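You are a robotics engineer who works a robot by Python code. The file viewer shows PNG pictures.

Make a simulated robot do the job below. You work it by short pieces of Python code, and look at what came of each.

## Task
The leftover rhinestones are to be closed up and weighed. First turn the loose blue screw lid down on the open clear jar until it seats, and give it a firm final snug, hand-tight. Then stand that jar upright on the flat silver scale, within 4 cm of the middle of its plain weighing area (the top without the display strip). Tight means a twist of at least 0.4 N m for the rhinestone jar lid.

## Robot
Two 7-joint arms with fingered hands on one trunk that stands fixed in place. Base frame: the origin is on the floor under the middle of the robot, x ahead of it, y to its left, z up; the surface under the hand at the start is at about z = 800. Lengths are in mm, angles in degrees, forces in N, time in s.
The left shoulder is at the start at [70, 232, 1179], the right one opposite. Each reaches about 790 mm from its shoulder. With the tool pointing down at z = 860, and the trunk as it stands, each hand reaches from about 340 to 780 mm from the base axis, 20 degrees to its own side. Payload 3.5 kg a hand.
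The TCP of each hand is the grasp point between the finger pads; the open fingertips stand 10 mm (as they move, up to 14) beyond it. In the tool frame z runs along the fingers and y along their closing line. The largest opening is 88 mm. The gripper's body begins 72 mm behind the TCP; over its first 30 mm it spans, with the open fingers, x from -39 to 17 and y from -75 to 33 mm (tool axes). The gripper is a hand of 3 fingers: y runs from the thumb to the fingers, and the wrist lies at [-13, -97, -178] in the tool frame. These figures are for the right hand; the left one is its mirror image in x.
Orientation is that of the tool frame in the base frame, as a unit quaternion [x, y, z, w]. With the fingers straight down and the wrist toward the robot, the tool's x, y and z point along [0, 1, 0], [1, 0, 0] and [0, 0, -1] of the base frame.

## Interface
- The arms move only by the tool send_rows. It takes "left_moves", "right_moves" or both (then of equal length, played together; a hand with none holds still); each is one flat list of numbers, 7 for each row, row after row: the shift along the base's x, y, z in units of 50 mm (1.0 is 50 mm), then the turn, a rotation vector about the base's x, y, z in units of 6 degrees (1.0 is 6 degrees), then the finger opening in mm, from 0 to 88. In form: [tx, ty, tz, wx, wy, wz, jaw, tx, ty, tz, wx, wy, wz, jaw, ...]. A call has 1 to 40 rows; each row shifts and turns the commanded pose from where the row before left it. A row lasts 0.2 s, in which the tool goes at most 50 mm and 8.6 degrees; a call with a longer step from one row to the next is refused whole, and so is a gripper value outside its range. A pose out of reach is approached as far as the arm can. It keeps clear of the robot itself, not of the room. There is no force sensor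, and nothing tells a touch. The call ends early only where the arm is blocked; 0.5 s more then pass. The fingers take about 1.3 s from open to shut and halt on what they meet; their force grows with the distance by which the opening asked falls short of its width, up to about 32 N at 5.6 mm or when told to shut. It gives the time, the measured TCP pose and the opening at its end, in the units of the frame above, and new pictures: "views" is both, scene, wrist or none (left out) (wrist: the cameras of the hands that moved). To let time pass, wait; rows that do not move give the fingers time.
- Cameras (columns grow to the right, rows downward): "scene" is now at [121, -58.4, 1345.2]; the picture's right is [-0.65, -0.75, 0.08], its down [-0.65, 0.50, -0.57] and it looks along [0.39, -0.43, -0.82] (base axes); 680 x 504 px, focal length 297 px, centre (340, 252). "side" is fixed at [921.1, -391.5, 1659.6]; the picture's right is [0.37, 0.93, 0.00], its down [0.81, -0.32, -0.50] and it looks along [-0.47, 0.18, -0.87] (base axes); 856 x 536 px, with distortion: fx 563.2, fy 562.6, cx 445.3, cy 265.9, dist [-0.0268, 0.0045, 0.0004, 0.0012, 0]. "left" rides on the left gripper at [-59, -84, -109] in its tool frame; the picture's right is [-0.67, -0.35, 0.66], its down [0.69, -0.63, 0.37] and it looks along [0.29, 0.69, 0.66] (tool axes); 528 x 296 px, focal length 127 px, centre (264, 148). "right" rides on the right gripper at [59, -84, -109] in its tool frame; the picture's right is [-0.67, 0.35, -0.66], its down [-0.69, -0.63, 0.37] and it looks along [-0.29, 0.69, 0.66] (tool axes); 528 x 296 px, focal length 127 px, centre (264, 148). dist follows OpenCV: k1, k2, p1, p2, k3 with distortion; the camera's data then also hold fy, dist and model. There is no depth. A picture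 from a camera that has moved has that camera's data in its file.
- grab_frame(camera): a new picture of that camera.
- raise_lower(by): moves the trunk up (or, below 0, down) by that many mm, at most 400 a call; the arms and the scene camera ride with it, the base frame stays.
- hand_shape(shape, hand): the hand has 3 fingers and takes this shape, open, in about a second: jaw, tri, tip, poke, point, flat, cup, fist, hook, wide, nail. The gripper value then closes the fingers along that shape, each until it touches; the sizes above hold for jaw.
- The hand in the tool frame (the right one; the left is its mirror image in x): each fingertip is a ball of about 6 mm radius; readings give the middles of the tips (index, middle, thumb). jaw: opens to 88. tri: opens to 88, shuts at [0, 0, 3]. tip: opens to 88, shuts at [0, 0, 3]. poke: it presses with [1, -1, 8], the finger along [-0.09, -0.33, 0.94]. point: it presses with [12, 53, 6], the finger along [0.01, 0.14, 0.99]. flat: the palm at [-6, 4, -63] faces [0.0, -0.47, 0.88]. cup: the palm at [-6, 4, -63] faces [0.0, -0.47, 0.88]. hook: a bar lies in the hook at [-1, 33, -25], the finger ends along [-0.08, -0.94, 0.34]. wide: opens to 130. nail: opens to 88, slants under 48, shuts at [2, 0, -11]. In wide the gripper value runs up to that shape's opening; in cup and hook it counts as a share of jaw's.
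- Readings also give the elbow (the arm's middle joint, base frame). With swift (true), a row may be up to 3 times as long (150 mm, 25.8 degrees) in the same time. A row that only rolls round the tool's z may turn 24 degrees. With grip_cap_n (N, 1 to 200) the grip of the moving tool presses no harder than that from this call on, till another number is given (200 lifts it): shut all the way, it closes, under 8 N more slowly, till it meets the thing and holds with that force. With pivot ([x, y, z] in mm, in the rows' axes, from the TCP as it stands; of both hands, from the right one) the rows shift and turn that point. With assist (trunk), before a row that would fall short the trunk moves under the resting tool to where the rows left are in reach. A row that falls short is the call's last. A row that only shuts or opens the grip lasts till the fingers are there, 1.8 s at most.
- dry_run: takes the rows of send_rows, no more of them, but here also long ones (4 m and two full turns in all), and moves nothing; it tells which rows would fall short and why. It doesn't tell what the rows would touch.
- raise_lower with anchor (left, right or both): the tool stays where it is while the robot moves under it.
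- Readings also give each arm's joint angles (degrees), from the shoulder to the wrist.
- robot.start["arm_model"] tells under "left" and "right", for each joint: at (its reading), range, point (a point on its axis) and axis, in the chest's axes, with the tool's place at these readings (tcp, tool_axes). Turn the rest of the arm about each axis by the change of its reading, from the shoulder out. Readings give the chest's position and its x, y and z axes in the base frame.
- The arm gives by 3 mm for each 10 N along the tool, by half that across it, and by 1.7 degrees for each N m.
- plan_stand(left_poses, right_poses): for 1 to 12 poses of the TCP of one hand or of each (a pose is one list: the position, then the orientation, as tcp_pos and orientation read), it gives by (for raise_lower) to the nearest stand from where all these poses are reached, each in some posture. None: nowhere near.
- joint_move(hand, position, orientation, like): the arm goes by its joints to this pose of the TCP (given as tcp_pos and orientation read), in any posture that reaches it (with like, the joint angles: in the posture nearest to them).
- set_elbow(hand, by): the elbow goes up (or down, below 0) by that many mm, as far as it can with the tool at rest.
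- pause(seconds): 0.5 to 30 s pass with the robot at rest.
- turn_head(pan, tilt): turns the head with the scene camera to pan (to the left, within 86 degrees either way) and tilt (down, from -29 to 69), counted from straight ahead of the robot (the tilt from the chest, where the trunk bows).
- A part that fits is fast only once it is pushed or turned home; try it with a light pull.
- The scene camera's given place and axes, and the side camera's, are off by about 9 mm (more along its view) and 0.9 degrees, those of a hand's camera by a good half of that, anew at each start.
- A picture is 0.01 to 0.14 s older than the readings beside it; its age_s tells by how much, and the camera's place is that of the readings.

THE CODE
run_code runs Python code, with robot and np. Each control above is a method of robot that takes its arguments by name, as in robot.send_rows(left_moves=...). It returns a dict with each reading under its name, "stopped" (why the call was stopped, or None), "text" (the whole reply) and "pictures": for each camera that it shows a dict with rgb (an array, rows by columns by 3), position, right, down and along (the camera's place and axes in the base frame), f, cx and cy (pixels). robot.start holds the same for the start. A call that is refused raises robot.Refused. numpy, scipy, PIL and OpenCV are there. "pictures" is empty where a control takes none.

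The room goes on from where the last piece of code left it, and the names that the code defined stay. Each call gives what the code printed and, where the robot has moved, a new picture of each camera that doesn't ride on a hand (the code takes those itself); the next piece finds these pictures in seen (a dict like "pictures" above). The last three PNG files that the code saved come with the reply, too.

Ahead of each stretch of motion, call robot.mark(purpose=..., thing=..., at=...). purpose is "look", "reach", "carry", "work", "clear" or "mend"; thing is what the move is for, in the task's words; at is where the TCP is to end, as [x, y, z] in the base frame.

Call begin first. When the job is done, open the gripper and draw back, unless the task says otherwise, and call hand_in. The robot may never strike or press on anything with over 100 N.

Request:
begin()

```text
The code runs in /workdir/runs/start0.
time: 0.0
left_tcp_pos: [466.0, -23.9, 1121.2]
left_orientation: [0.707, 0.707, -0.001, -0.001]
left_finger_gap: 87.7
left_shape: jaw
left_fingertips: [[-5.2, 49.0, 1.8], [8.5, 50.3, 2.7], [1.1, -50.4, 1.4]]
left_joint angles: [113.6, 38.8, -72.8, 105.2, 110.7, -111.3, 127.2]
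left_elbow: [346.5, 277.0, 1287.2]
right_tcp_pos: [379.6, -413.7, 1122.0]
right_orientation: [0.707, 0.707, 0.0, -0.001]
right_finger_gap: 87.5
right_shape: jaw
right_fingertips: [[5.4, 49.6, 1.0], [-8.6, 50.5, 3.4], [0.0, -50.3, 1.6]]
right_joint angles: [51.7, 136.3, -42.8, 126.2, -79.1, 49.6, -172.5]
right_elbow: [-1.1, -470.5, 1342.5]
trunk travel left (down, up): [-236.0, 219.0]
chest position: [10.5, -2.3, 1158.5]
chest axes: [[0.9916, 0.0002, -0.1296], [0.0, 1.0, 0.0014], [0.1296, -0.0014, 0.9916]]
head pan, tilt: [-41.1, 49.2]
at 0 s; pictures: scene, side
```

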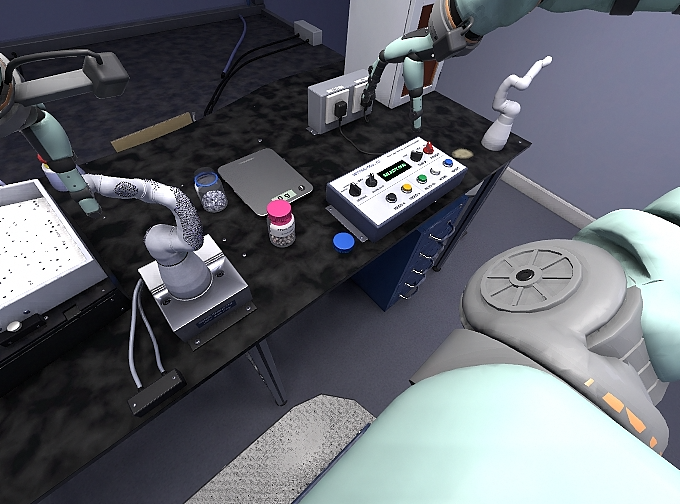

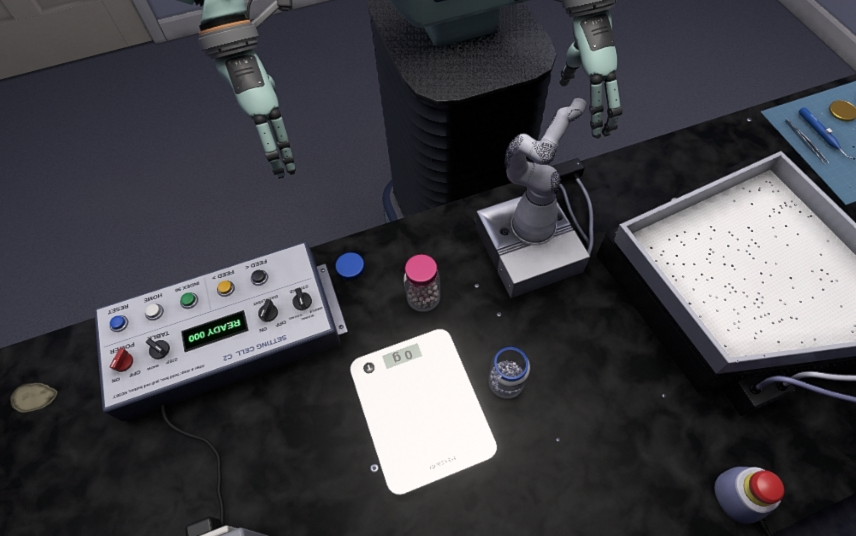

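```python
import numpy as np, cv2
from PIL import Image
S=robot.start
print(S.keys())
for k,v in S['pictures'].items():
    print(k,{a:(b if a!='rgb' else b.shape) for a,b in v.items()})
print(S['arm_model'])
def crop(pic,box,sc,name):
    im=Image.fromarray(pic['rgb']).crop(box)
    im=im.resize((im.width*sc,im.height*sc),Image.BICUBIC); im.save(name)
crop(S['pictures']['scene'],(180,130,380,280),6,'a.png')
crop(S['pictures']['side'],(320,230,560,430),5,'b.png')
```

```text
dict_keys(['stopped', 'text', 'time', 'left_tcp_pos', 'left_orientation', 'left_finger_gap', 'left_shape', 'left_fingertips', 'left_joint angles', 'left_elbow', 'right_tcp_pos', 'right_orientation', 'right_finger_gap', 'right_shape', 'right_fingertips', 'right_joint angles', 'right_elbow', 'trunk travel left (down, up)', 'chest position', 'chest axes', 'head pan, tilt', 'pictures', 'arm_model'])
scene {'position': array([ 121. ,  -58.4, 1345.2]), 'right': array([-0.6516, -0.7539,  0.0841]), 'down': array([-0.6505,  0.4983, -0.5732]), 'along': array([ 0.3902, -0.4282, -0.8151]), 'f': 296.6, 'cx': 340.0, 'cy': 252.0, 'age_s': 0.034, 'rgb': (504, 680, 3)}
right {'position': array([ 294.3, -354.9, 1231.7]), 'right': array([ 0.3495, -0.6698,  0.6551]), 'down': array([-0.6299, -0.6856, -0.3649]), 'along': array([ 0.6935, -0.2852, -0.6615]), 'f': 127.3, 'cx': 264.0, 'cy': 148.0, 'age_s': 0.023, 'rgb': (296, 528, 3)}
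left {'position': array([ 382.9,  -82.7, 1231.1]), 'right': array([-0.3475, -0.6695, -0.6565]), 'down': array([-0.6311,  0.6848, -0.3644]), 'along': array([ 0.6936,  0.2876, -0.6604]), 'f': 127.3, 'cx': 264.0, 'cy': 148.0, 'age_s': 0.04, 'rgb': (296, 528, 3)}
side {'position': array([ 921.1, -391.5, 1659.6]), 'right': array([0.3669, 0.9302, 0.    ]), 'down': array([ 0.805 , -0.3176, -0.5011]), 'along': array([-0.4661,  0.1839, -0.8654]), 'f': 563.2, 'cx': 445.3, 'cy': 265.9, 'fy': 562.6, 'dist': array([-0.0268,  0.0045,  0.0004,  0.0012,  0.    ]), 'model': 'radial', 'age_s': 0.057, 'rgb': (536, 856, 3)}
{'left': {'at': [113.63, 38.79, -72.76, 105.23, 110.72, -111.33, 127.21], 'range': [[-66.0, 170.0], [-23.0, 147.0], [-147.0, 147.0], [2.0, 144.0], [-164.0, 164.0], [-164.0, 164.0], [-172.0, 172.0]], 'point': [[37.2, 174.6, 0.7], [55.4, 233.8, 27.3], [132.3, 255.7, 69.4], [317.5, 278.7, 171.6], [340.2, 186.6, 186.2], [334.8, -7.7, 187.4], [373.4, -7.7, 148.2]], 'axis': [[0.0005, -0.9558, -0.2942], [-0.4028, -0.2695, 0.8747], [-0.8508, -0.2421, -0.4664], [0.4847, -0.0188, -0.8745], [0.0277, 0.9996, -0.0062], [-0.8427, 0.5229, -0.1281], [-0.7011, 0.0013, 0.7131]], 'slides': [False, False, False, False, False, False, False], 'tcp': [454.1, -20.7, 23.8], 'tool_axes': [[-0.0006, 1.0, -0.0023], [0.9914, 0.0009, 0.1308], [0.1308, -0.0022, -0.9914]]}, 'right': {'at': [51.72, 136.28, -42.75, 126.18, -79.06, 49.59, -172.51], 'range': [[-66.0, 170.0], [-23.0, 147.0], [-147.0, 147.0], [2.0, 144.0], [-164.0, 164.0], [-164.0, 164.0], [-172.0, 172.0]], 'point': [[37.2, -171.4, 1.2], [52.8, -236.5, 8.5], [18.2, -303.8, 57.9], [-36.0, -468.2, 181.7], [59.4, -468.3, 192.1], [247.6, -422.6, 176.4], [286.2, -422.7, 137.2]], 'axis': [[-0.0009, -0.9549, 0.2968], [-0.6179, -0.2329, -0.751], [-0.383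, -0.745, 0.5461], [-0.0848, 0.6171, 0.7823], [0.9686, 0.2354, -0.0806], [0.2717, 0.8575, -0.4369], [0.7013, -0.0021, -0.7129]], 'slides': [False, False, False, False, False, False, False], 'tcp': [367.0, -410.3, 12.8], 'tool_axes': [[0.0016, 1.0, -0.0014], [0.9914, -0.0014, 0.1311], [0.1311, -0.0015, -0.9914]]}}
at 0 s; pictures: a.png, b.png
```

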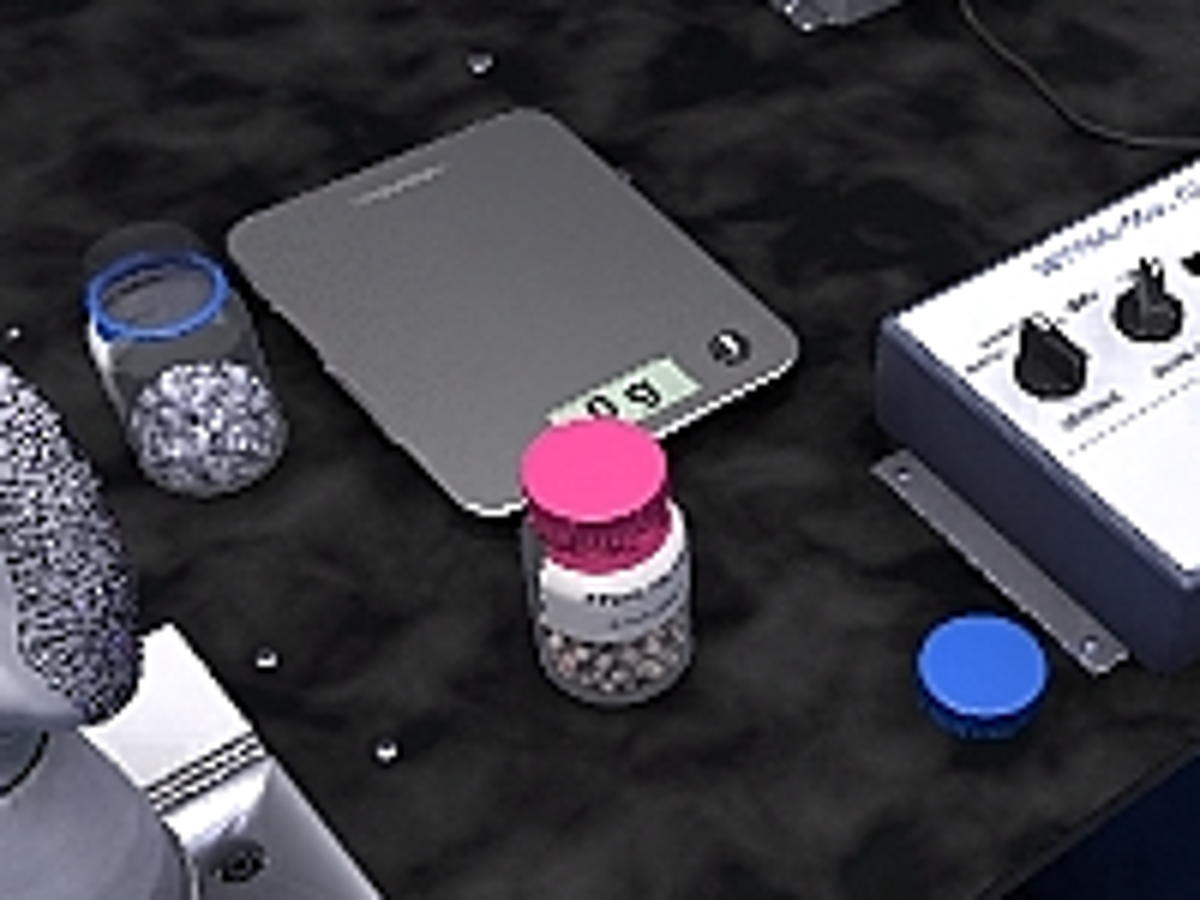

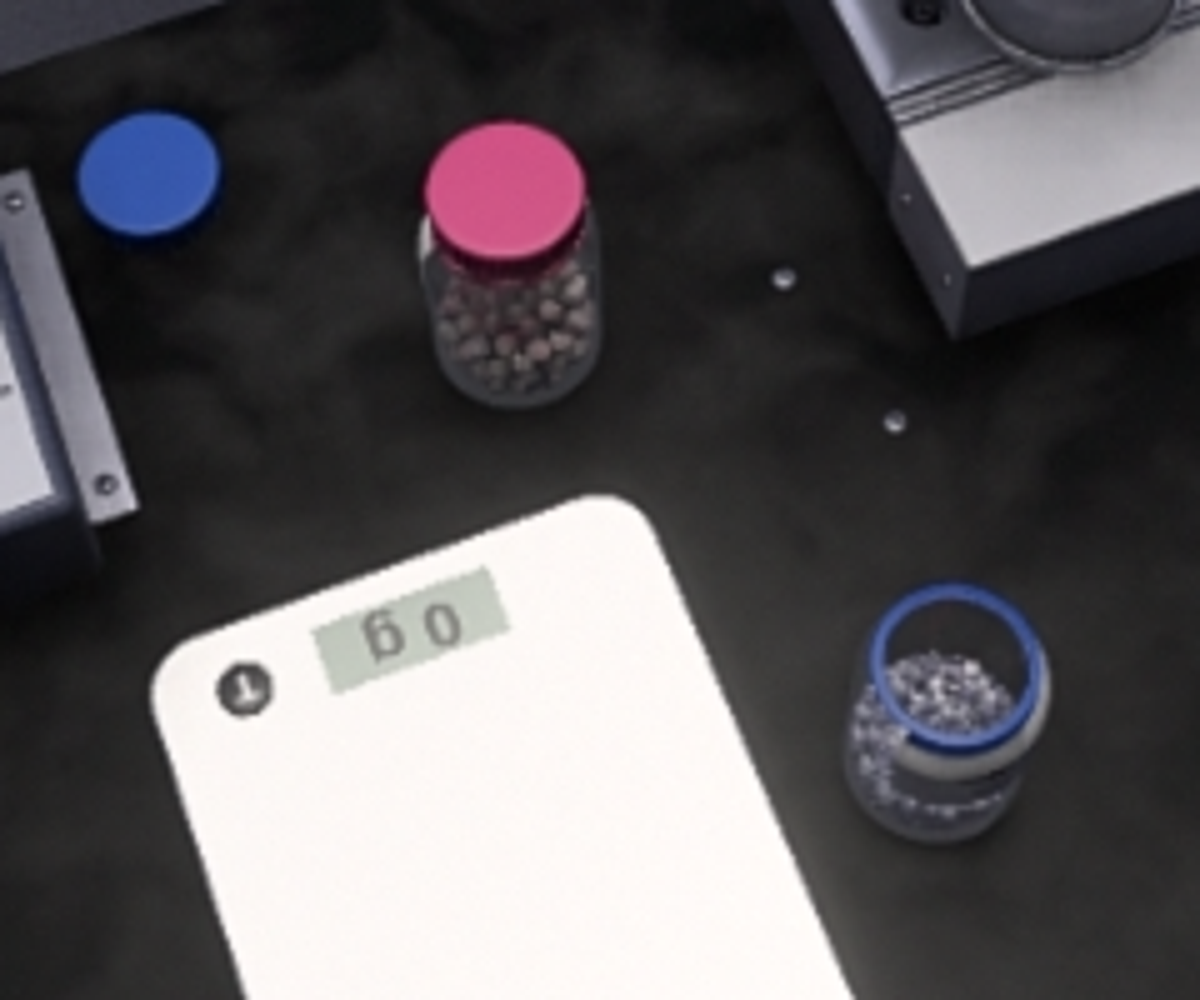

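```python
from scipy.spatial.transform import Rotation as Rot
from scipy.optimize import least_squares
np.set_printoptions(precision=2,suppress=True)
def ray(p,u,v):
    if 'dist' in p:
        K=np.array([[p['f'],0,p['cx']],[0,p.get('fy',p['f']),p['cy']],[0,0,1]])
        x,y=cv2.undistortPoints(np.array([[[u,v]]],float),K,np.array(p['dist']))[0,0]
    else: x,y=(u-p['cx'])/p['f'],(v-p['cy'])/p['f']
    d=p['along']+x*p['right']+y*p['down']; return np.array(p['position']),d/np.linalg.norm(d)
def proj(p,X):
    X=np.atleast_2d(X)-p['position']; c=np.stack([X@p['right'],X@p['down'],X@p['along']],1)
    if 'dist' in p:
        K=np.array([[p['f'],0,p['cx']],[0,p.get('fy',p['f']),p['cy']],[0,0,1]])
        return cv2.projectPoints(c,np.zeros(3),np.zeros(3),K,np.array(p['dist']))[0][:,0]
    return np.stack([p['cx']+p['f']*c[:,0]/c[:,2],p['cy']+p['f']*c[:,1]/c[:,2]],1)
def onz(p,u,v,z):
    o,d=ray(p,u,v); return o+d*(z-o[2])/d[2]
def tri(*obs):
    A=np.zeros((3,3));b=np.zeros(3);R=[ray(*o) for o in obs]
    for o,d in R:
        M=np.eye(3)-np.outer(d,d);A+=M;b+=M@o
    X=np.linalg.solve(A,b)
    return X,np.array([np.linalg.norm(np.cross(X-o,d)) for o,d in R])
P0=S['pictures']; sc=P0['scene']; sd=P0['side']
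A=lambda x,y:(sc,180+x/6-0.5,130+y/6-0.5)
B=lambda x,y:(sd,320+x/5-0.5,230+y/5-0.5)
for n,a,b in [('lid',(983,664),(149,174)),('pink',(594,469),(506,190)),('ring',(157,295),(955,665)),('stone1',(266,659),(895,421)),('stone2',(387,750),(784,278)),('tare',(730,348),(244,688)),('screw',(904,472),(106,485)),('screw2',(1090,645),(14,201))]:
    print(n,*tri(A(*a),B(*b)))
crop(P0['left'],(0,0,528,296),3,'a.png');crop(P0['right'],(0,0,528,296),3,'b.png')
crop(sc,(0,0,680,504),2,'c.png')
```

```text
lid [ 398.06 -366.62  809.5 ] [0.87 0.87]
pink [ 497.09 -266.63  894.37] [0.89 0.89]
ring [ 684.5  -196.71  872.01] [1.48 1.48]
stone1 [ 573.74 -159.87  792.53] [2.21 2.21]
stone2 [ 509.73 -173.55  793.61] [2.23 2.23]
tare [ 591.21 -392.13  810.59] [0.03 0.03]
screw [ 500.89 -414.12  797.15] [0.72 0.72]
screw2 [ 384.89 -413.36  798.77] [0.3 0.3]
at 0 s; pictures: a.png, b.png, c.png
```

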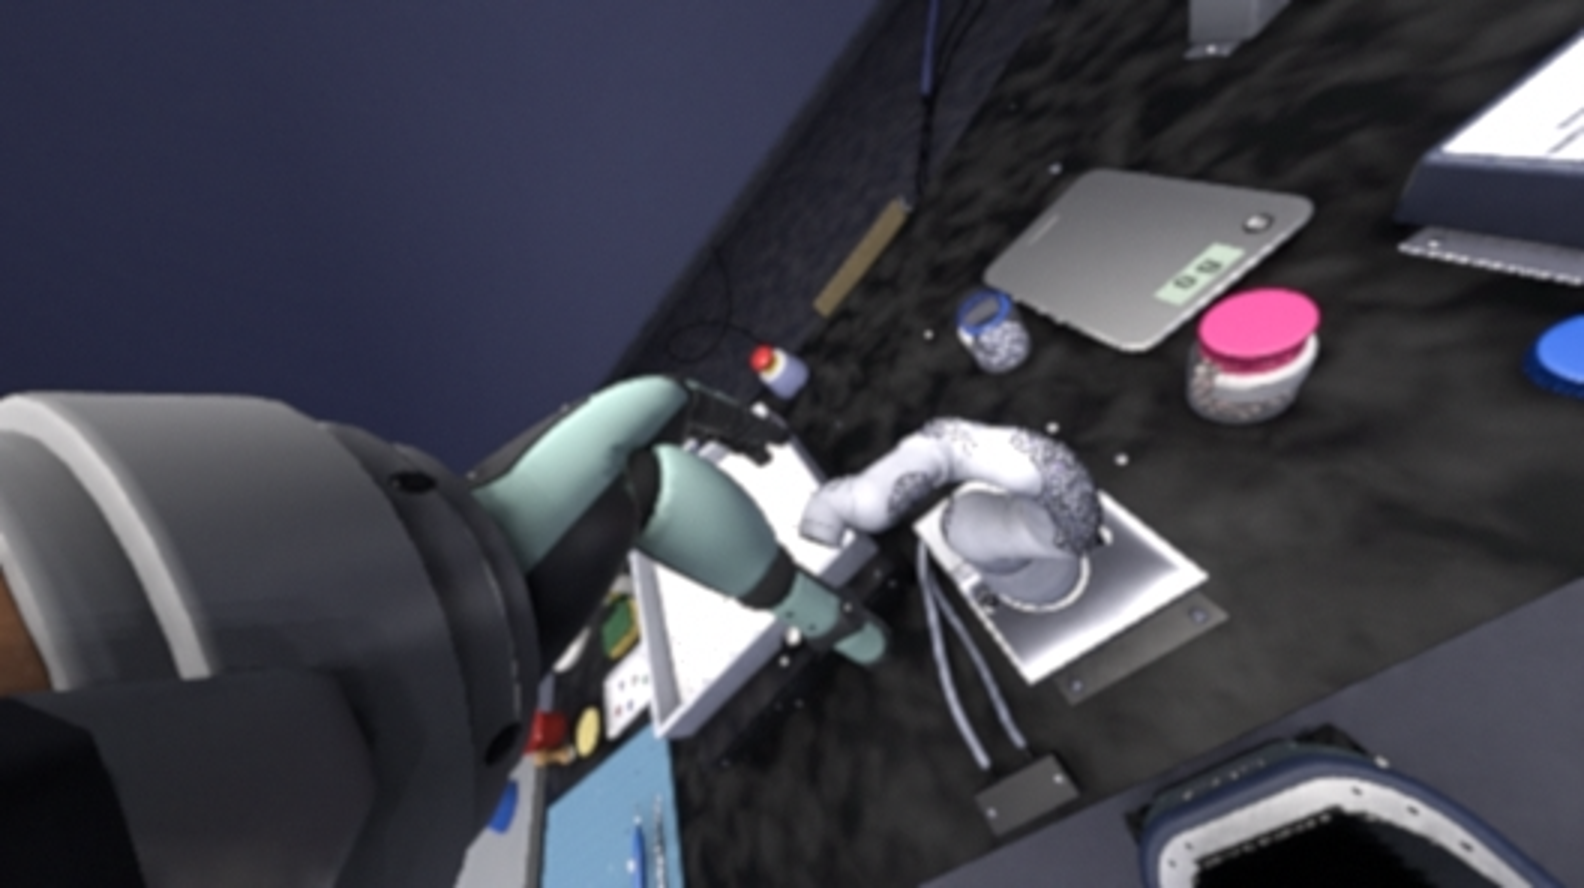

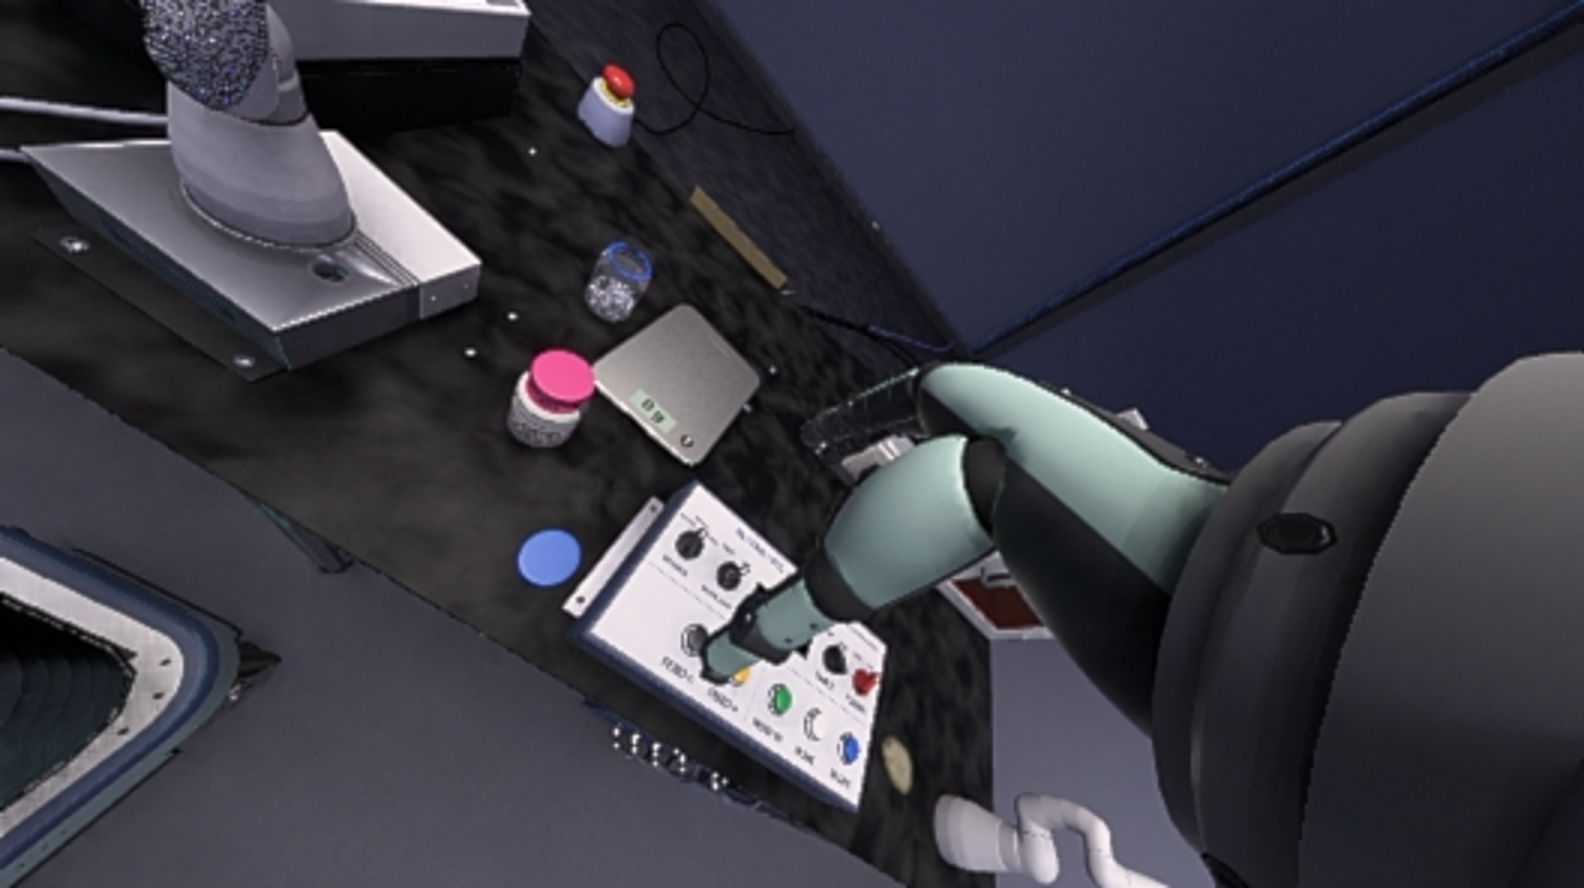

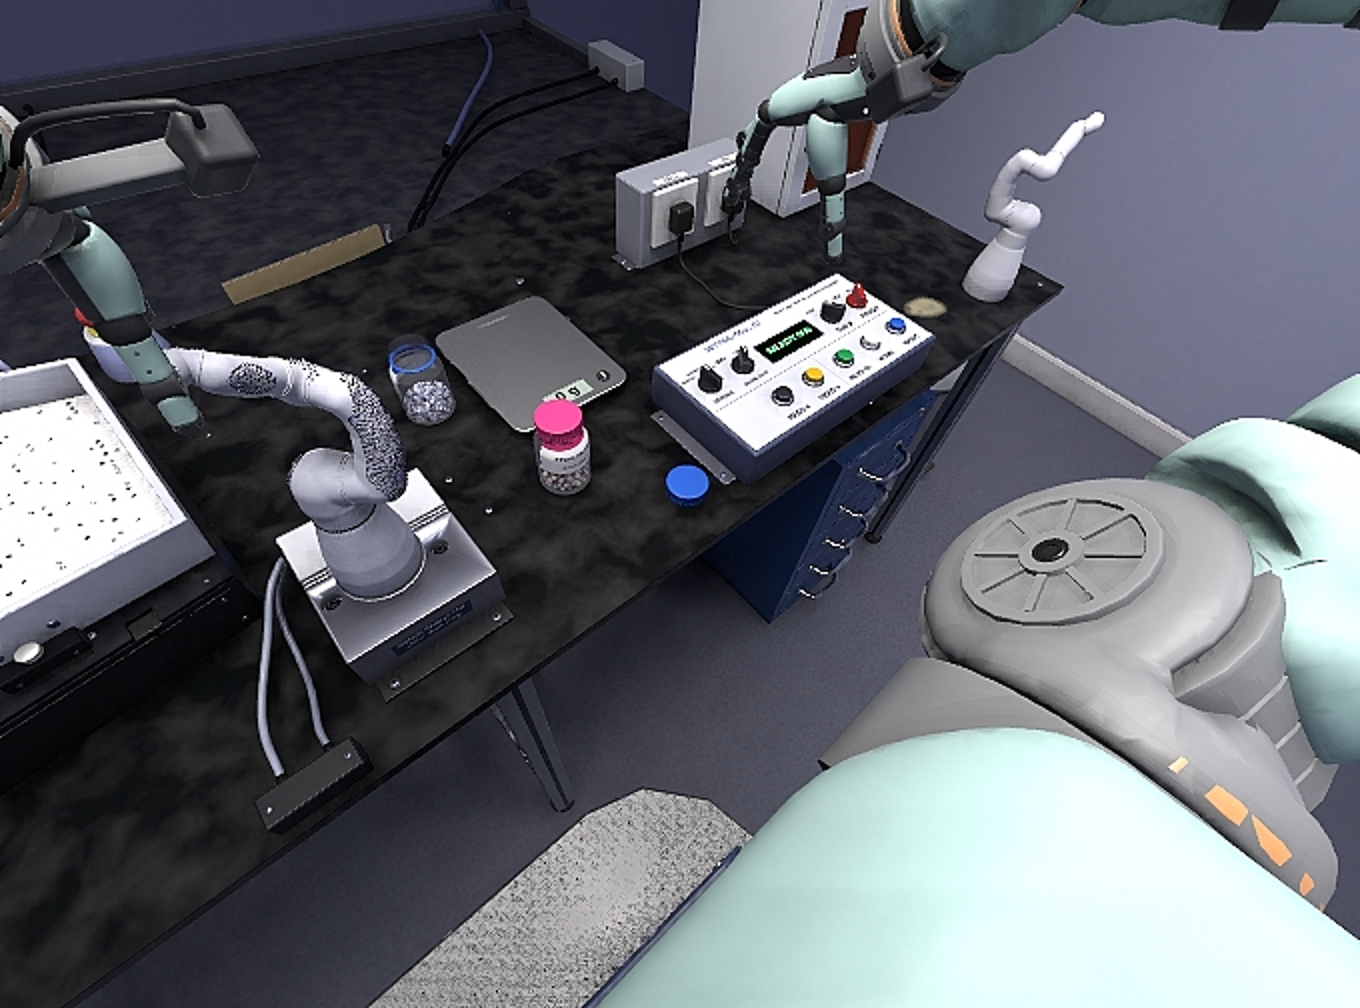

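```python
def avg(cam,n=6):
    ps=[robot.grab_frame(camera=cam)['pictures'][cam] for i in range(n)]
    p=dict(ps[-1]); p['rgb']=np.mean([q['rgb'].astype(float) for q in ps],0).round().astype(np.uint8); return p
P1={c:avg(c,4) for c in ['scene','side','left','right']}
def cropg(pic,box,sc,name,g=0.6):
    a=(255*(pic['rgb']/255.)**g).astype(np.uint8)
    im=Image.fromarray(a).crop(box)
    im=im.resize((im.width*sc,im.height*sc),Image.BICUBIC); 
    if name: im.save(name)
    return im
def tile(ims,name):
    W=sum(i.width for i in ims);H=max(i.height for i in ims)
    o=Image.new('RGB',(W,H));x=0
    for i in ims:o.paste(i,(x,0));x+=i.width
    o.save(name)
tile([cropg(P1['scene'],(185,160,235,220),12,None),cropg(P1['side'],(480,340,540,405),12,None)],'a.png')
tile([cropg(P1['left'],(310,88,350,130),16,None),cropg(P1['right'],(186,72,226,114),16,None)],'b.png')
tile([cropg(P1['scene'],(325,225,365,260),16,None),cropg(P1['side'],(330,245,370,285),16,None)],'c.png')
```

```text
at 0 s; pictures: a.png, b.png, c.png
```

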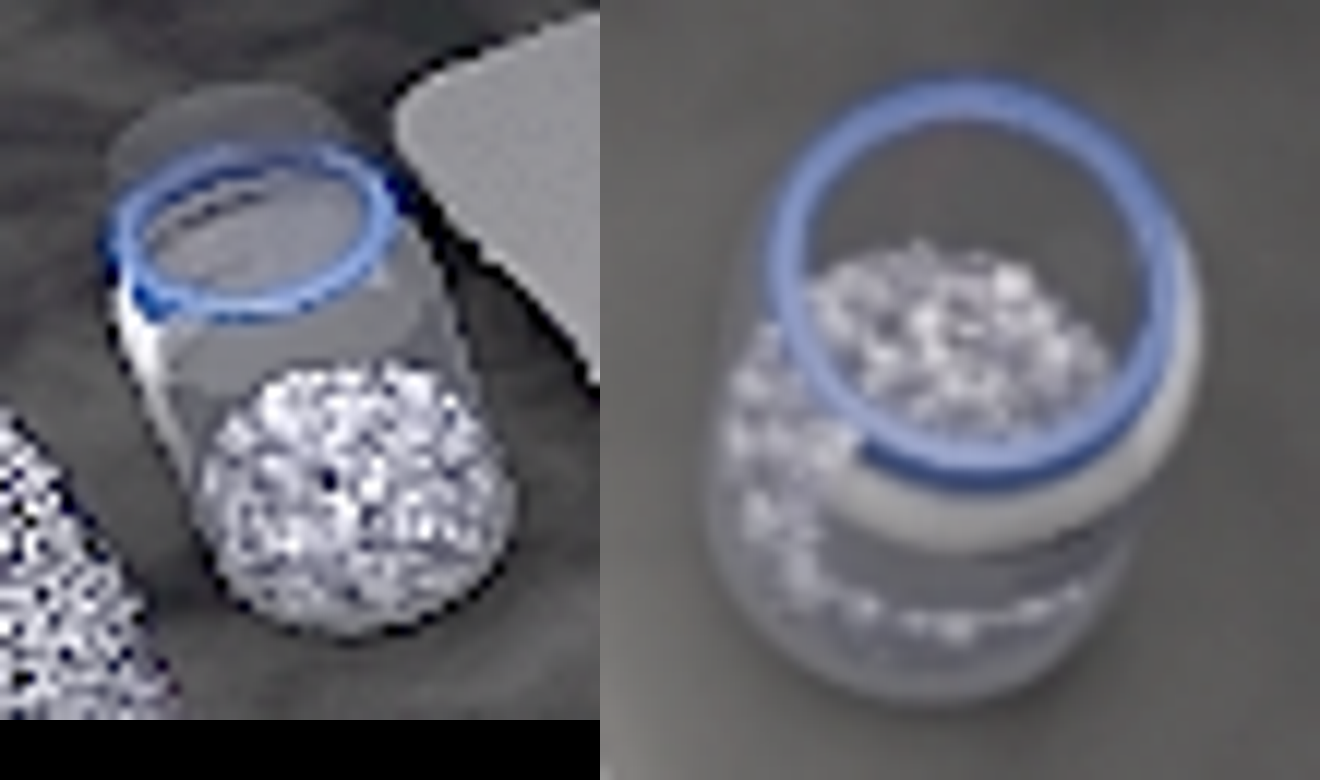

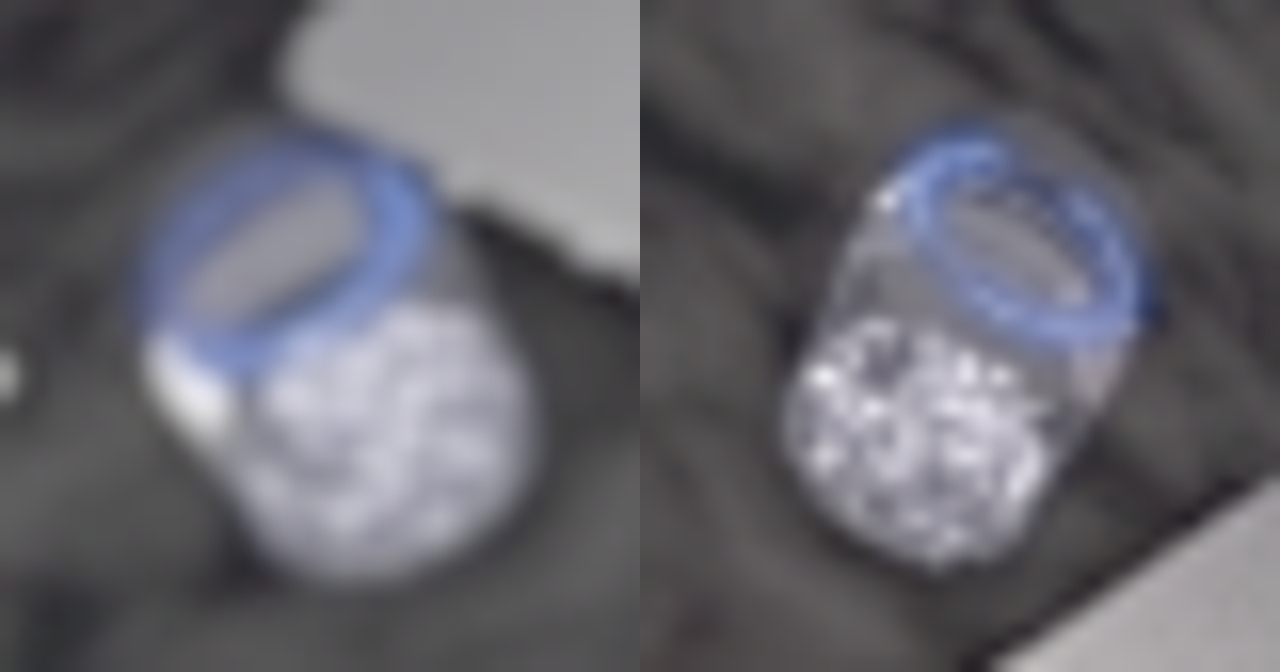

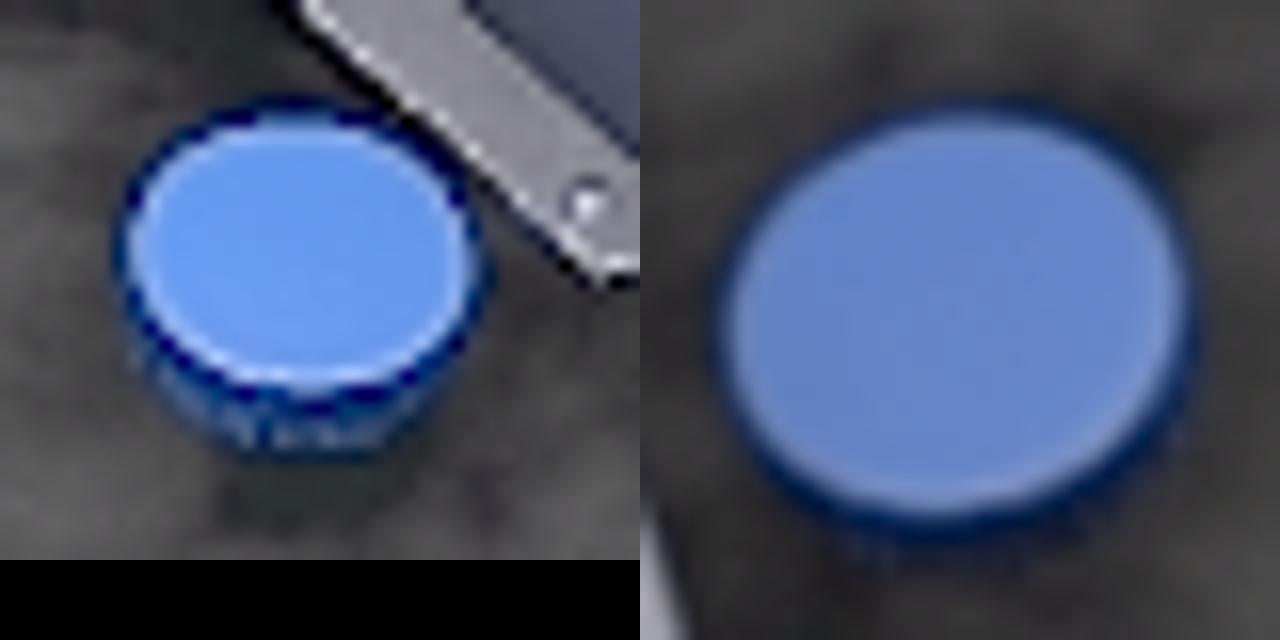

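```python
def cen(p,u,v,r=3,sign=1):
    g=p['rgb'].astype(float).mean(2)*sign
    u0,v0=int(round(u)),int(round(v))
    w=g[v0-r:v0+r+1,u0-r:u0+r+1]; w=w-np.median(w); w=np.clip(w-0.3*w.max(),0,None)
    yy,xx=np.mgrid[-r:r+1,-r:r+1]
    return (u0+(w*xx).sum()/w.sum(), v0+(w*yy).sum()/w.sum())
def blob(p,u,v,tol=45,r=30):
    a=p['rgb'].astype(float);u0,v0=int(round(u)),int(round(v))
    c=np.median(a[v0-1:v0+2,u0-1:u0+2].reshape(-1,3),0)
    m=(np.linalg.norm(a-c,axis=2)<tol).astype(np.uint8)
    n,l=cv2.connectedComponents(m,connectivity=4); m=(l==l[v0,u0])
    from scipy.ndimage import binary_fill_holes
    m=binary_fill_holes(m)
    ys,xs=np.nonzero(m); return xs.mean(),ys.mean(),len(xs)
s2=lambda x,y:(x/2-.5,y/2-.5); s3=lambda x,y:(x/3-.5,y/3-.5)
O={}
def add(n,cam,uv): O.setdefault(n,{})[cam]=tuple(uv[:2])
for n,d in {'s1':{'scene':s2(448,479),'side':(498.5,314),'left':s3(1052,427),'right':s3(512,316)},
 's2':{'scene':s2(488,510),'side':(476.3,285),'left':s3(1121,459),'right':s3(470,352)},
 's3':{'scene':s2(520,281),'side':(374,468),'left':s3(1055,168),'right':s3(772,370)},
 's4':{'scene':s2(365,371),'side':(557,439),'left':s3(928,334)},
 's5':{'scene':s2(208,434),'side':(663,395),'right':s3(532,151)},
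 'b1':{'scene':s2(497,617),'left':s3(1199,615),'right':s3(243,361)},
 'b2':{'scene':s2(395,684),'left':s3(1076,684),'right':s3(75,244)}}.items():
    for c,uv in d.items(): add(n,c,cen(P1[c],*uv))
for c,uv in {'scene':A(730,348)[1:],'side':B(244,688)[1:],'left':s3(1257,222),'right':s3(686,441)}.items(): add('tare',c,uv)
for c,uv in {'scene':A(594,469)[1:],'side':B(506,190)[1:],'left':s3(1259,323),'right':s3(561,376)}.items(): 
    b=blob(P1[c],*uv,tol=55);print('pink',c,uv,b);add('pink',c,b)
for c,uv in {'scene':A(983,664)[1:],'side':B(149,174)[1:],'right':s3(548,557)}.items(): 
    b=blob(P1[c],*uv,tol=60);print('lid',c,uv,b);add('lid',c,b)
add('ring','scene',(185+255/12-.5,160+230/12-.5));add('ring','side',(480+375/12-.5,340+275/12-.5));add('ring','left',(310+292/16-.5,88+255/16-.5));add('ring','right',(186+385/16-.5,72+240/16-.5))
for c,uv in {'scene':A(904,472)[1:],'side':B(106,485)[1:],'left':s3(1435,244),'right':s3(654,508)}.items(): add('sc1',c,uv)
for c,uv in {'scene':A(1090,645)[1:],'side':B(14,201)[1:],'right':s3(581,600)}.items(): add('sc2',c,uv)
for n,d in {'green':{'scene':s2(845,356),'side':(188,299),'right':s3(780,699)},'blueb':{'scene':s2(897,324),'side':(117,323),'right':s3(850,747)},'yel':{'scene':s2(814,375),'side':(225,287)},'estop':{'side':(767,486),'left':s3(764,358),'right':s3(618,80)}}.items():
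    for c,uv in d.items():
        b=blob(P1[c],*uv,tol=60);print(n,c,uv,b);add(n,c,b)
for n in O: print(n,*tri(*[(P1[c],*uv) for c,uv in O[n].items()]))
def tips(r,h):
    R=Rot.from_quat(r[h+'_orientation']); return R.apply(np.array(r[h+'_fingertips']))+np.array(r[h+'_tcp_pos'])
ims=[]
def mark(pic,X,box,sc,g=0.7,col=(255,0,0),rad=2):
    from PIL import ImageDraw
    im=cropg(pic,box,sc,None,g);d=ImageDraw.Draw(im)
    for u,v in proj(pic,X):
        x=(u+.5-box[0])*sc;y=(v+.5-box[1])*sc;d.ellipse((x-rad,y-rad,x+rad,y+rad),fill=col)
    return im
T=np.vstack([tips(S,'left'),tips(S,'right')])
tile([mark(P1['side'],T,(250,120,310,190),8),mark(P1['side'],T,(550,50,630,150),8)],'a.png')
tile([mark(P1['scene'],T,(350,70,440,140),8),mark(P1['scene'],T,(60,170,120,230),8)],'b.png')
tile([mark(P1['left'],T,(220,110,320,240),6),mark(P1['right'],T,(210,110,320,240),6)],'c.png')
```

```text
pink scene (278.5, 207.66666666666669) (np.float64(278.43174603174606), np.float64(207.86349206349206), 315)
pink side (420.7, 267.5) (np.float64(420.5165354330709), np.float64(267.64251968503936), 635)
pink left (419.1666666666667, 107.16666666666667) (np.float64(419.31612903225806), np.float64(107.41774193548387), 620)
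pink right (186.5, 124.83333333333333) (np.float64(187.31906614785993), np.float64(124.78599221789884), 257)
lid scene (343.33333333333337, 240.16666666666669) (np.float64(343.32575757575756), np.float64(240.38257575757575), 264)
lid side (349.3, 264.3) (np.float64(349.2426614481409), np.float64(264.30332681017615), 511)
lid right (182.16666666666666, 185.16666666666666) (np.float64(182.5177304964539), np.float64(185.44326241134752), 282)
green scene (422.0, 177.5) (np.float64(422.1304347826087), np.float64(176.82608695652175), 23)
green side (188, 299) (np.float64(186.31060606060606), np.float64(298.5), 132)
green right (259.5, 232.5) (np.float64(260.30555555555554), np.float64(232.41666666666666), 36)
blueb scene (448.0, 161.5) (np.float64(448.4), np.float64(161.25), 20)
blueb side (117, 323) (np.float64(115.74590163934427), np.float64(321.1475409836066), 122)
blueb right (282.8333333333333, 248.5) (np.float64(283.25925925925924), np.float64(249.22222222222223), 27)
yel scene (406.5, 187.0) (np.float64(407.03846153846155), np.float64(185.92307692307693), 26)
yel side (225, 287) (np.float64(223.53703703703704), np.float64(285.8333333333333), 108)
estop side (767, 486) (np.float64(764.5128205128206), np.float64(482.72161172161174), 273)
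estop left (254.16666666666666, 118.83333333333333) (np.float64(253.9047619047619), np.float64(118.9047619047619), 21)
estop right (205.5, 26.166666666666668) (np.float64(205.83783783783784), np.float64(25.45945945945946), 37)
s1 [ 576.29 -161.89  790.35] [2.64 3.79 3.65 2.64]
s2 [ 511.67 -175.47  790.49] [1.63 4.23 3.07 3.56]
s3 [ 771.28 -404.37  854.37] [18.41 30.45 30.68 18.59]
s4 [ 798.43 -163.56  791.79] [4.84 2.22 4.39]
s5 [798.23  22.1  787.78] [3.51 4.65 1.33]
b1 [ 392.34 -116.08  791.73] [0.98 2.13 3.04]
b2 [392.15 -12.45 793.62] [0.89 2.73 3.46]
tare [ 594.18 -394.35  812.18] [3.69 3.11 4.28 4.68]
pink [ 498.77 -268.83  893.91] [1.83 2.86 2.17 2.94]
lid [ 397.28 -370.05  807.07] [2.04 4.14 5.77]
ring [ 686.25 -198.89  875.45] [4.36 3.05 2.65 2.68]
sc1 [ 503.2  -417.24  796.12] [1.81 4.32 3.41 6.85]
sc2 [ 384.93 -417.75  797.66] [3.01 4.64 7.29]
green [ 398.82 -629.46  867.85] [4.95 2.88 7.63]
blueb [ 398.01 -738.53  868.83] [6.03 2.92 8.79]
yel [ 398.44 -566.76  866.9 ] [0.46 0.46]
estop [962.91  43.15 877.25] [2.1  2.75 2.67]
at 0 s; pictures: a.png, b.png, c.png
```

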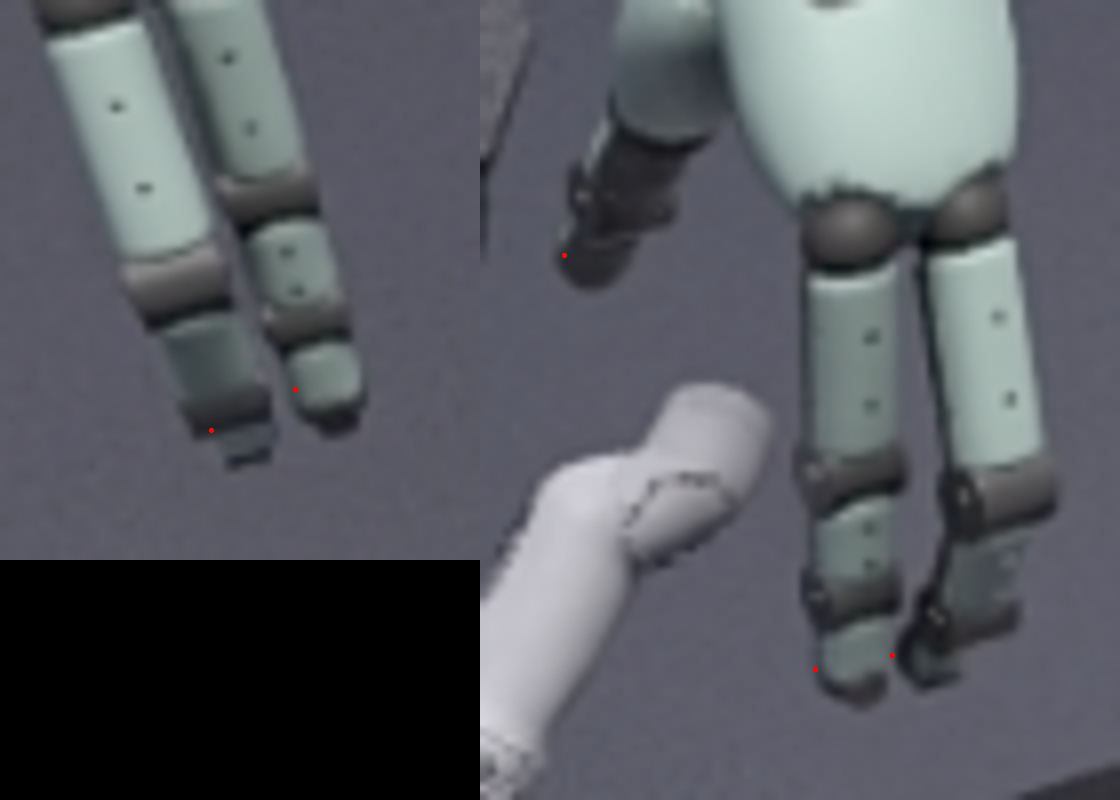

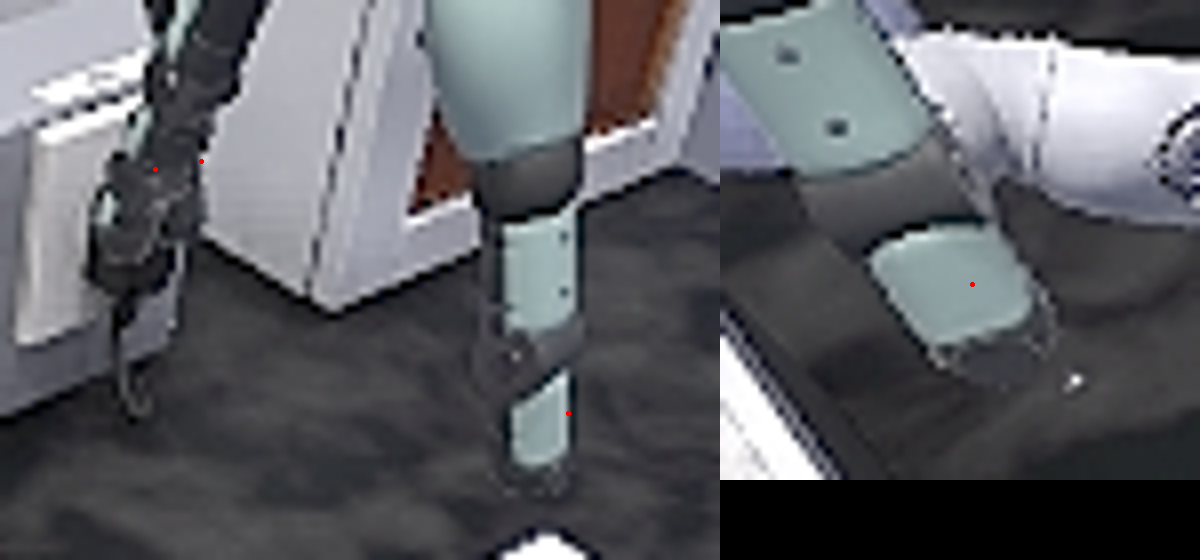

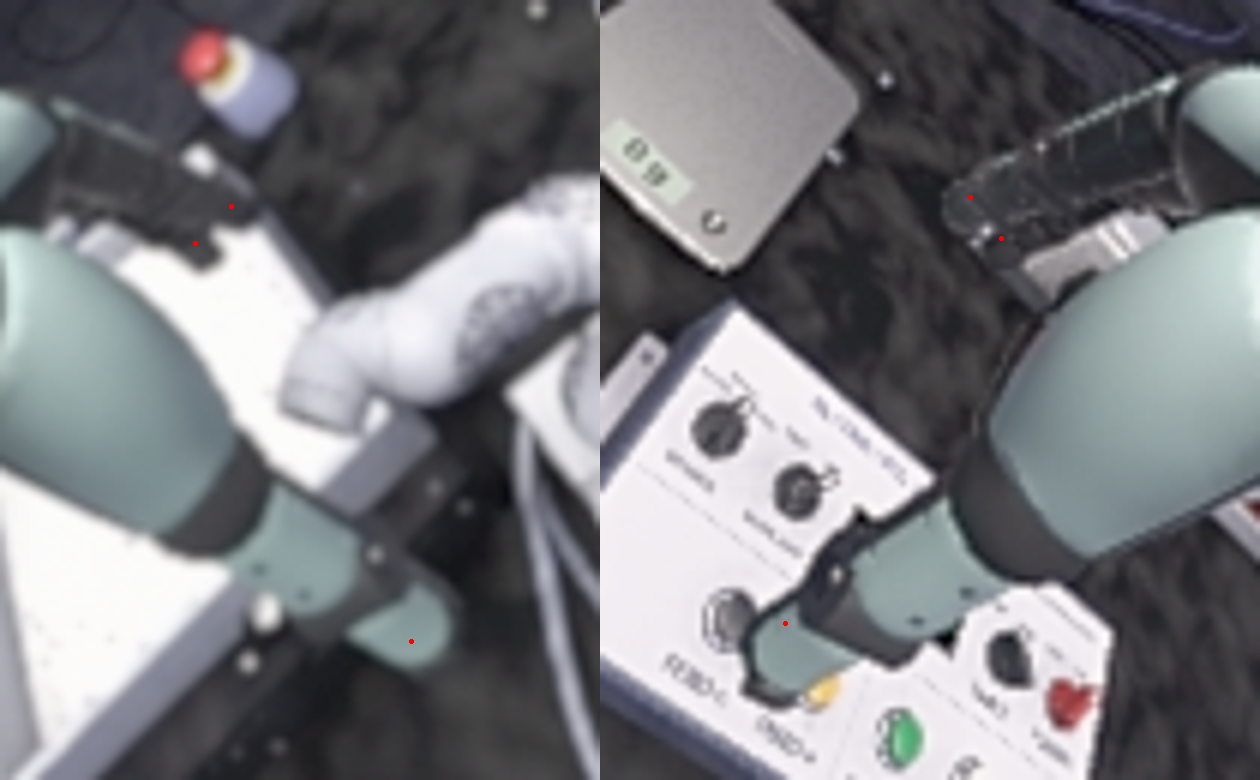

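```python
O['s3'].pop('side',None)
cams=['scene','side','left','right']
def corr(p,x):
    # x: 3 shift, 3 rotation (deg) in the camera's own axes
    M=np.stack([p['right'],p['down'],p['along']],1)
    U,_,Vt=np.linalg.svd(M);M=U@Vt
    M2=M@Rot.from_rotvec(np.radians(x[3:6])).as_matrix()
    q=dict(p);q['position']=p['position']+M@x[:3];q['right'],q['down'],q['along']=M2.T
    return q
TL,TR=tips(S,'left'),tips(S,'right')
FX=[(P1['side'],'side',TR[0],(250+328/8-.5,120+400/8-.5),1),(P1['side'],'side',TR[1],(250+244/8-.5,120+438/8-.5),1),
(P1['side'],'side',TL[2],(550+112/8-.5,50+257/8-.5),1),(P1['side'],'side',TL[0],(550+372/8-.5,50+672/8-.5),1),(P1['side'],'side',TL[1],(550+448/8-.5,50+660/8-.5),1),
(P1['scene'],'scene',TR[2],(350+537/8-.5,70+462/8-.5),1.2),(P1['scene'],'scene',TL[2],(60+275/8-.5,170+330/8-.5),1.5),
(P1['left'],'left',TL[2],(220+408/6-.5,110+628/6-.5),2),(P1['left'],'left',TL[0],(220+232/6-.5,110+206/6-.5),2),
(P1['right'],'right',TR[2],(210+187/6-.5,110+660/6-.5),2),(P1['right'],'right',TR[0],(210+373/6-.5,110+210/6-.5),2)]
OB=[(P1[c],c,n,uv,(1.0 if n in('green','blueb','yel','estop','sc1','sc2','ring') else 0.4)) for n in O for c,uv in O[n].items()]
def BA(OB,FX,verbose=True):
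    names=sorted({o[2] for o in OB})
    X0=np.array([tri(*[(o[0],*o[3]) for o in OB if o[2]==n])[0] for n in names])
    sig={'scene':(5,5,8,.55,.55,.55),'side':(5,5,8,.55,.55,.55),'left':(3,3,4,.35,.35,.35),'right':(3,3,4,.35,.35,.35)}
    def f(x):
        C={c:x[6*i:6*i+6] for i,c in enumerate(cams)};X=dict(zip(names,x[24:].reshape(-1,3)))
        r=[C[c]/np.array(sig[c]) for c in cams];cache={}
        def cc(p,c):
            if id(p) not in cache: cache[id(p)]=corr(p,C[c])
            return cache[id(p)]
        for p,c,n,uv,s in OB: r.append((proj(cc(p,c),X[n])[0]-uv)/s)
        for p,c,Xf,uv,s in FX: r.append((proj(cc(p,c),Xf)[0]-uv)/s)
        zs=np.array([X[n][2] for n in ['s1','s2','s3','s4','s5']]); r.append((zs-zs.mean())/0.7)
        return np.concatenate(r)
    res=least_squares(f,np.r_[np.zeros(24),X0.ravel()],loss='soft_l1')
    x=res.x;C={c:x[6*i:6*i+6] for i,c in enumerate(cams)};X=dict(zip(names,x[24:].reshape(-1,3)))
    cov=np.linalg.inv(res.jac.T@res.jac);sdv=np.sqrt(np.diag(cov))
    if verbose:
        print('cost',res.cost,len(res.fun))
        for c in cams: print(c,C[c])
        for i,n in enumerate(names): print(n,X[n],sdv[24+3*i:27+3*i],[ (o[1][:2],np.round(proj(corr(o[0],C[o[1]]),X[n])[0]-o[3],1).tolist()) for o in OB if o[2]==n])
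        for p,c,Xf,uv,s in FX: print(c,proj(corr(p,C[c]),Xf)[0]-uv)
    return C,X
C,X=BA(OB,FX)
Q={c:corr(P1[c],C[c]) for c in cams}
```

```text
cost 11.958260328558001 163
scene [ 4.24 -1.56 -6.67  0.45 -0.06  0.09]
side [ 0.39 -0.34  1.58  0.07 -0.41 -0.  ]
left [-1.97 -0.43 -3.8   0.1   0.48 -0.16]
right [-0.05 -2.52  2.47  0.04 -0.1   0.37]
b1 [ 391.09 -119.17  804.16] [1.36 1.14 2.51] [('sc', [0.0, 0.0]), ('le', [-0.0, -0.1]), ('ri', [-0.1, 0.0])]
b2 [391.42 -16.49 804.41] [1.42 1.4  2.67] [('sc', [0.1, -0.1]), ('le', [-0.1, 0.2]), ('ri', [0.0, 0.0])]
blueb [ 398.68 -739.84  873.62] [2.27 2.77 3.25] [('sc', [-0.2, -0.0]), ('si', [-0.1, -0.0]), ('ri', [-0.1, 0.1])]
estop [957.6   37.73 882.09] [2.48 3.26 4.8 ] [('si', [0.0, -0.1]), ('le', [-0.3, 0.2]), ('ri', [0.3, 0.3])]
green [ 399.53 -630.53  873.66] [2.07 2.31 3.06] [('sc', [-0.1, 0.0]), ('si', [0.0, -0.0]), ('ri', [0.2, 0.1])]
lid [ 398.07 -371.87  815.8 ] [1.4  1.23 2.46] [('sc', [0.0, 0.2]), ('si', [-0.1, -0.1]), ('ri', [0.2, -0.2])]
pink [ 497.41 -271.88  901.16] [1.13 0.87 1.74] [('sc', [0.3, 0.1]), ('si', [0.1, -0.2]), ('le', [-0.4, -0.2]), ('ri', [0.1, 0.3])]
ring [ 684.13 -202.09  882.39] [1.75 1.47 2.69] [('sc', [0.2, -0.2]), ('si', [-0.1, -0.1]), ('le', [-0.8, 0.2]), ('ri', [-0.2, 0.4])]
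s1 [ 574.23 -165.72  799.09] [1.38 1.09 2.42] [('sc', [-0.0, -0.2]), ('si', [0.0, -0.1]), ('le', [-0.0, 0.1]), ('ri', [0.0, 0.1])]
s2 [ 510.16 -179.14  799.25] [1.33 1.05 2.4 ] [('sc', [-0.0, 0.0]), ('si', [-0.0, 0.1]), ('le', [0.1, -0.1]), ('ri', [-0.3, -0.0])]
s3 [ 849.38 -431.11  799.2 ] [3.13 2.07 2.55] [('sc', [-0.0, -0.1]), ('le', [0.0, 0.0]), ('ri', [-0.1, 0.1])]
s4 [ 795.36 -168.07  799.42] [1.77 1.38 2.55] [('sc', [0.1, 0.1]), ('si', [0.0, 0.1]), ('le', [-0.0, 0.2])]
s5 [795.01  15.89 799.06] [1.9  1.86 2.54] [('sc', [-0.2, 0.1]), ('si', [-0.2, 0.0]), ('ri', [0.2, -0.3])]
sc1 [ 501.79 -418.28  804.73] [1.86 1.76 3.36] [('sc', [-0.4, 0.5]), ('si', [0.3, 0.3]), ('le', [0.3, -0.9]), ('ri', [-0.5, 0.0])]
sc2 [ 385.74 -418.93  806.39] [1.95 1.87 3.46] [('sc', [0.1, -0.2]), ('si', [-0.1, 0.1]), ('ri', [-0.5, -0.2])]
tare [ 591.93 -396.22  820.78] [1.47 1.26 2.37] [('sc', [-0.0, -0.1]), ('si', [0.6, 0.1]), ('le', [0.7, 0.0]), ('ri', [0.2, 0.1])]
yel [ 399.18 -571.18  874.94] [2.29 2.2  3.24] [('sc', [-0.2, 0.1]), ('si', [-0.1, -0.1])]
side [-0.42 -0.37]
side [-0.36 -0.04]
side [0.68 0.18]
side [-0.36  0.11]
side [-0.16 -0.08]
scene [-0.4  -0.32]
scene [-0.66 -0.16]
left [0.76 0.73]
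left [0.37 0.61]
right [-0.05 -1.6 ]
right [-0.09 -0.32]
at 0 s; pictures: none, as the robot has not moved
```

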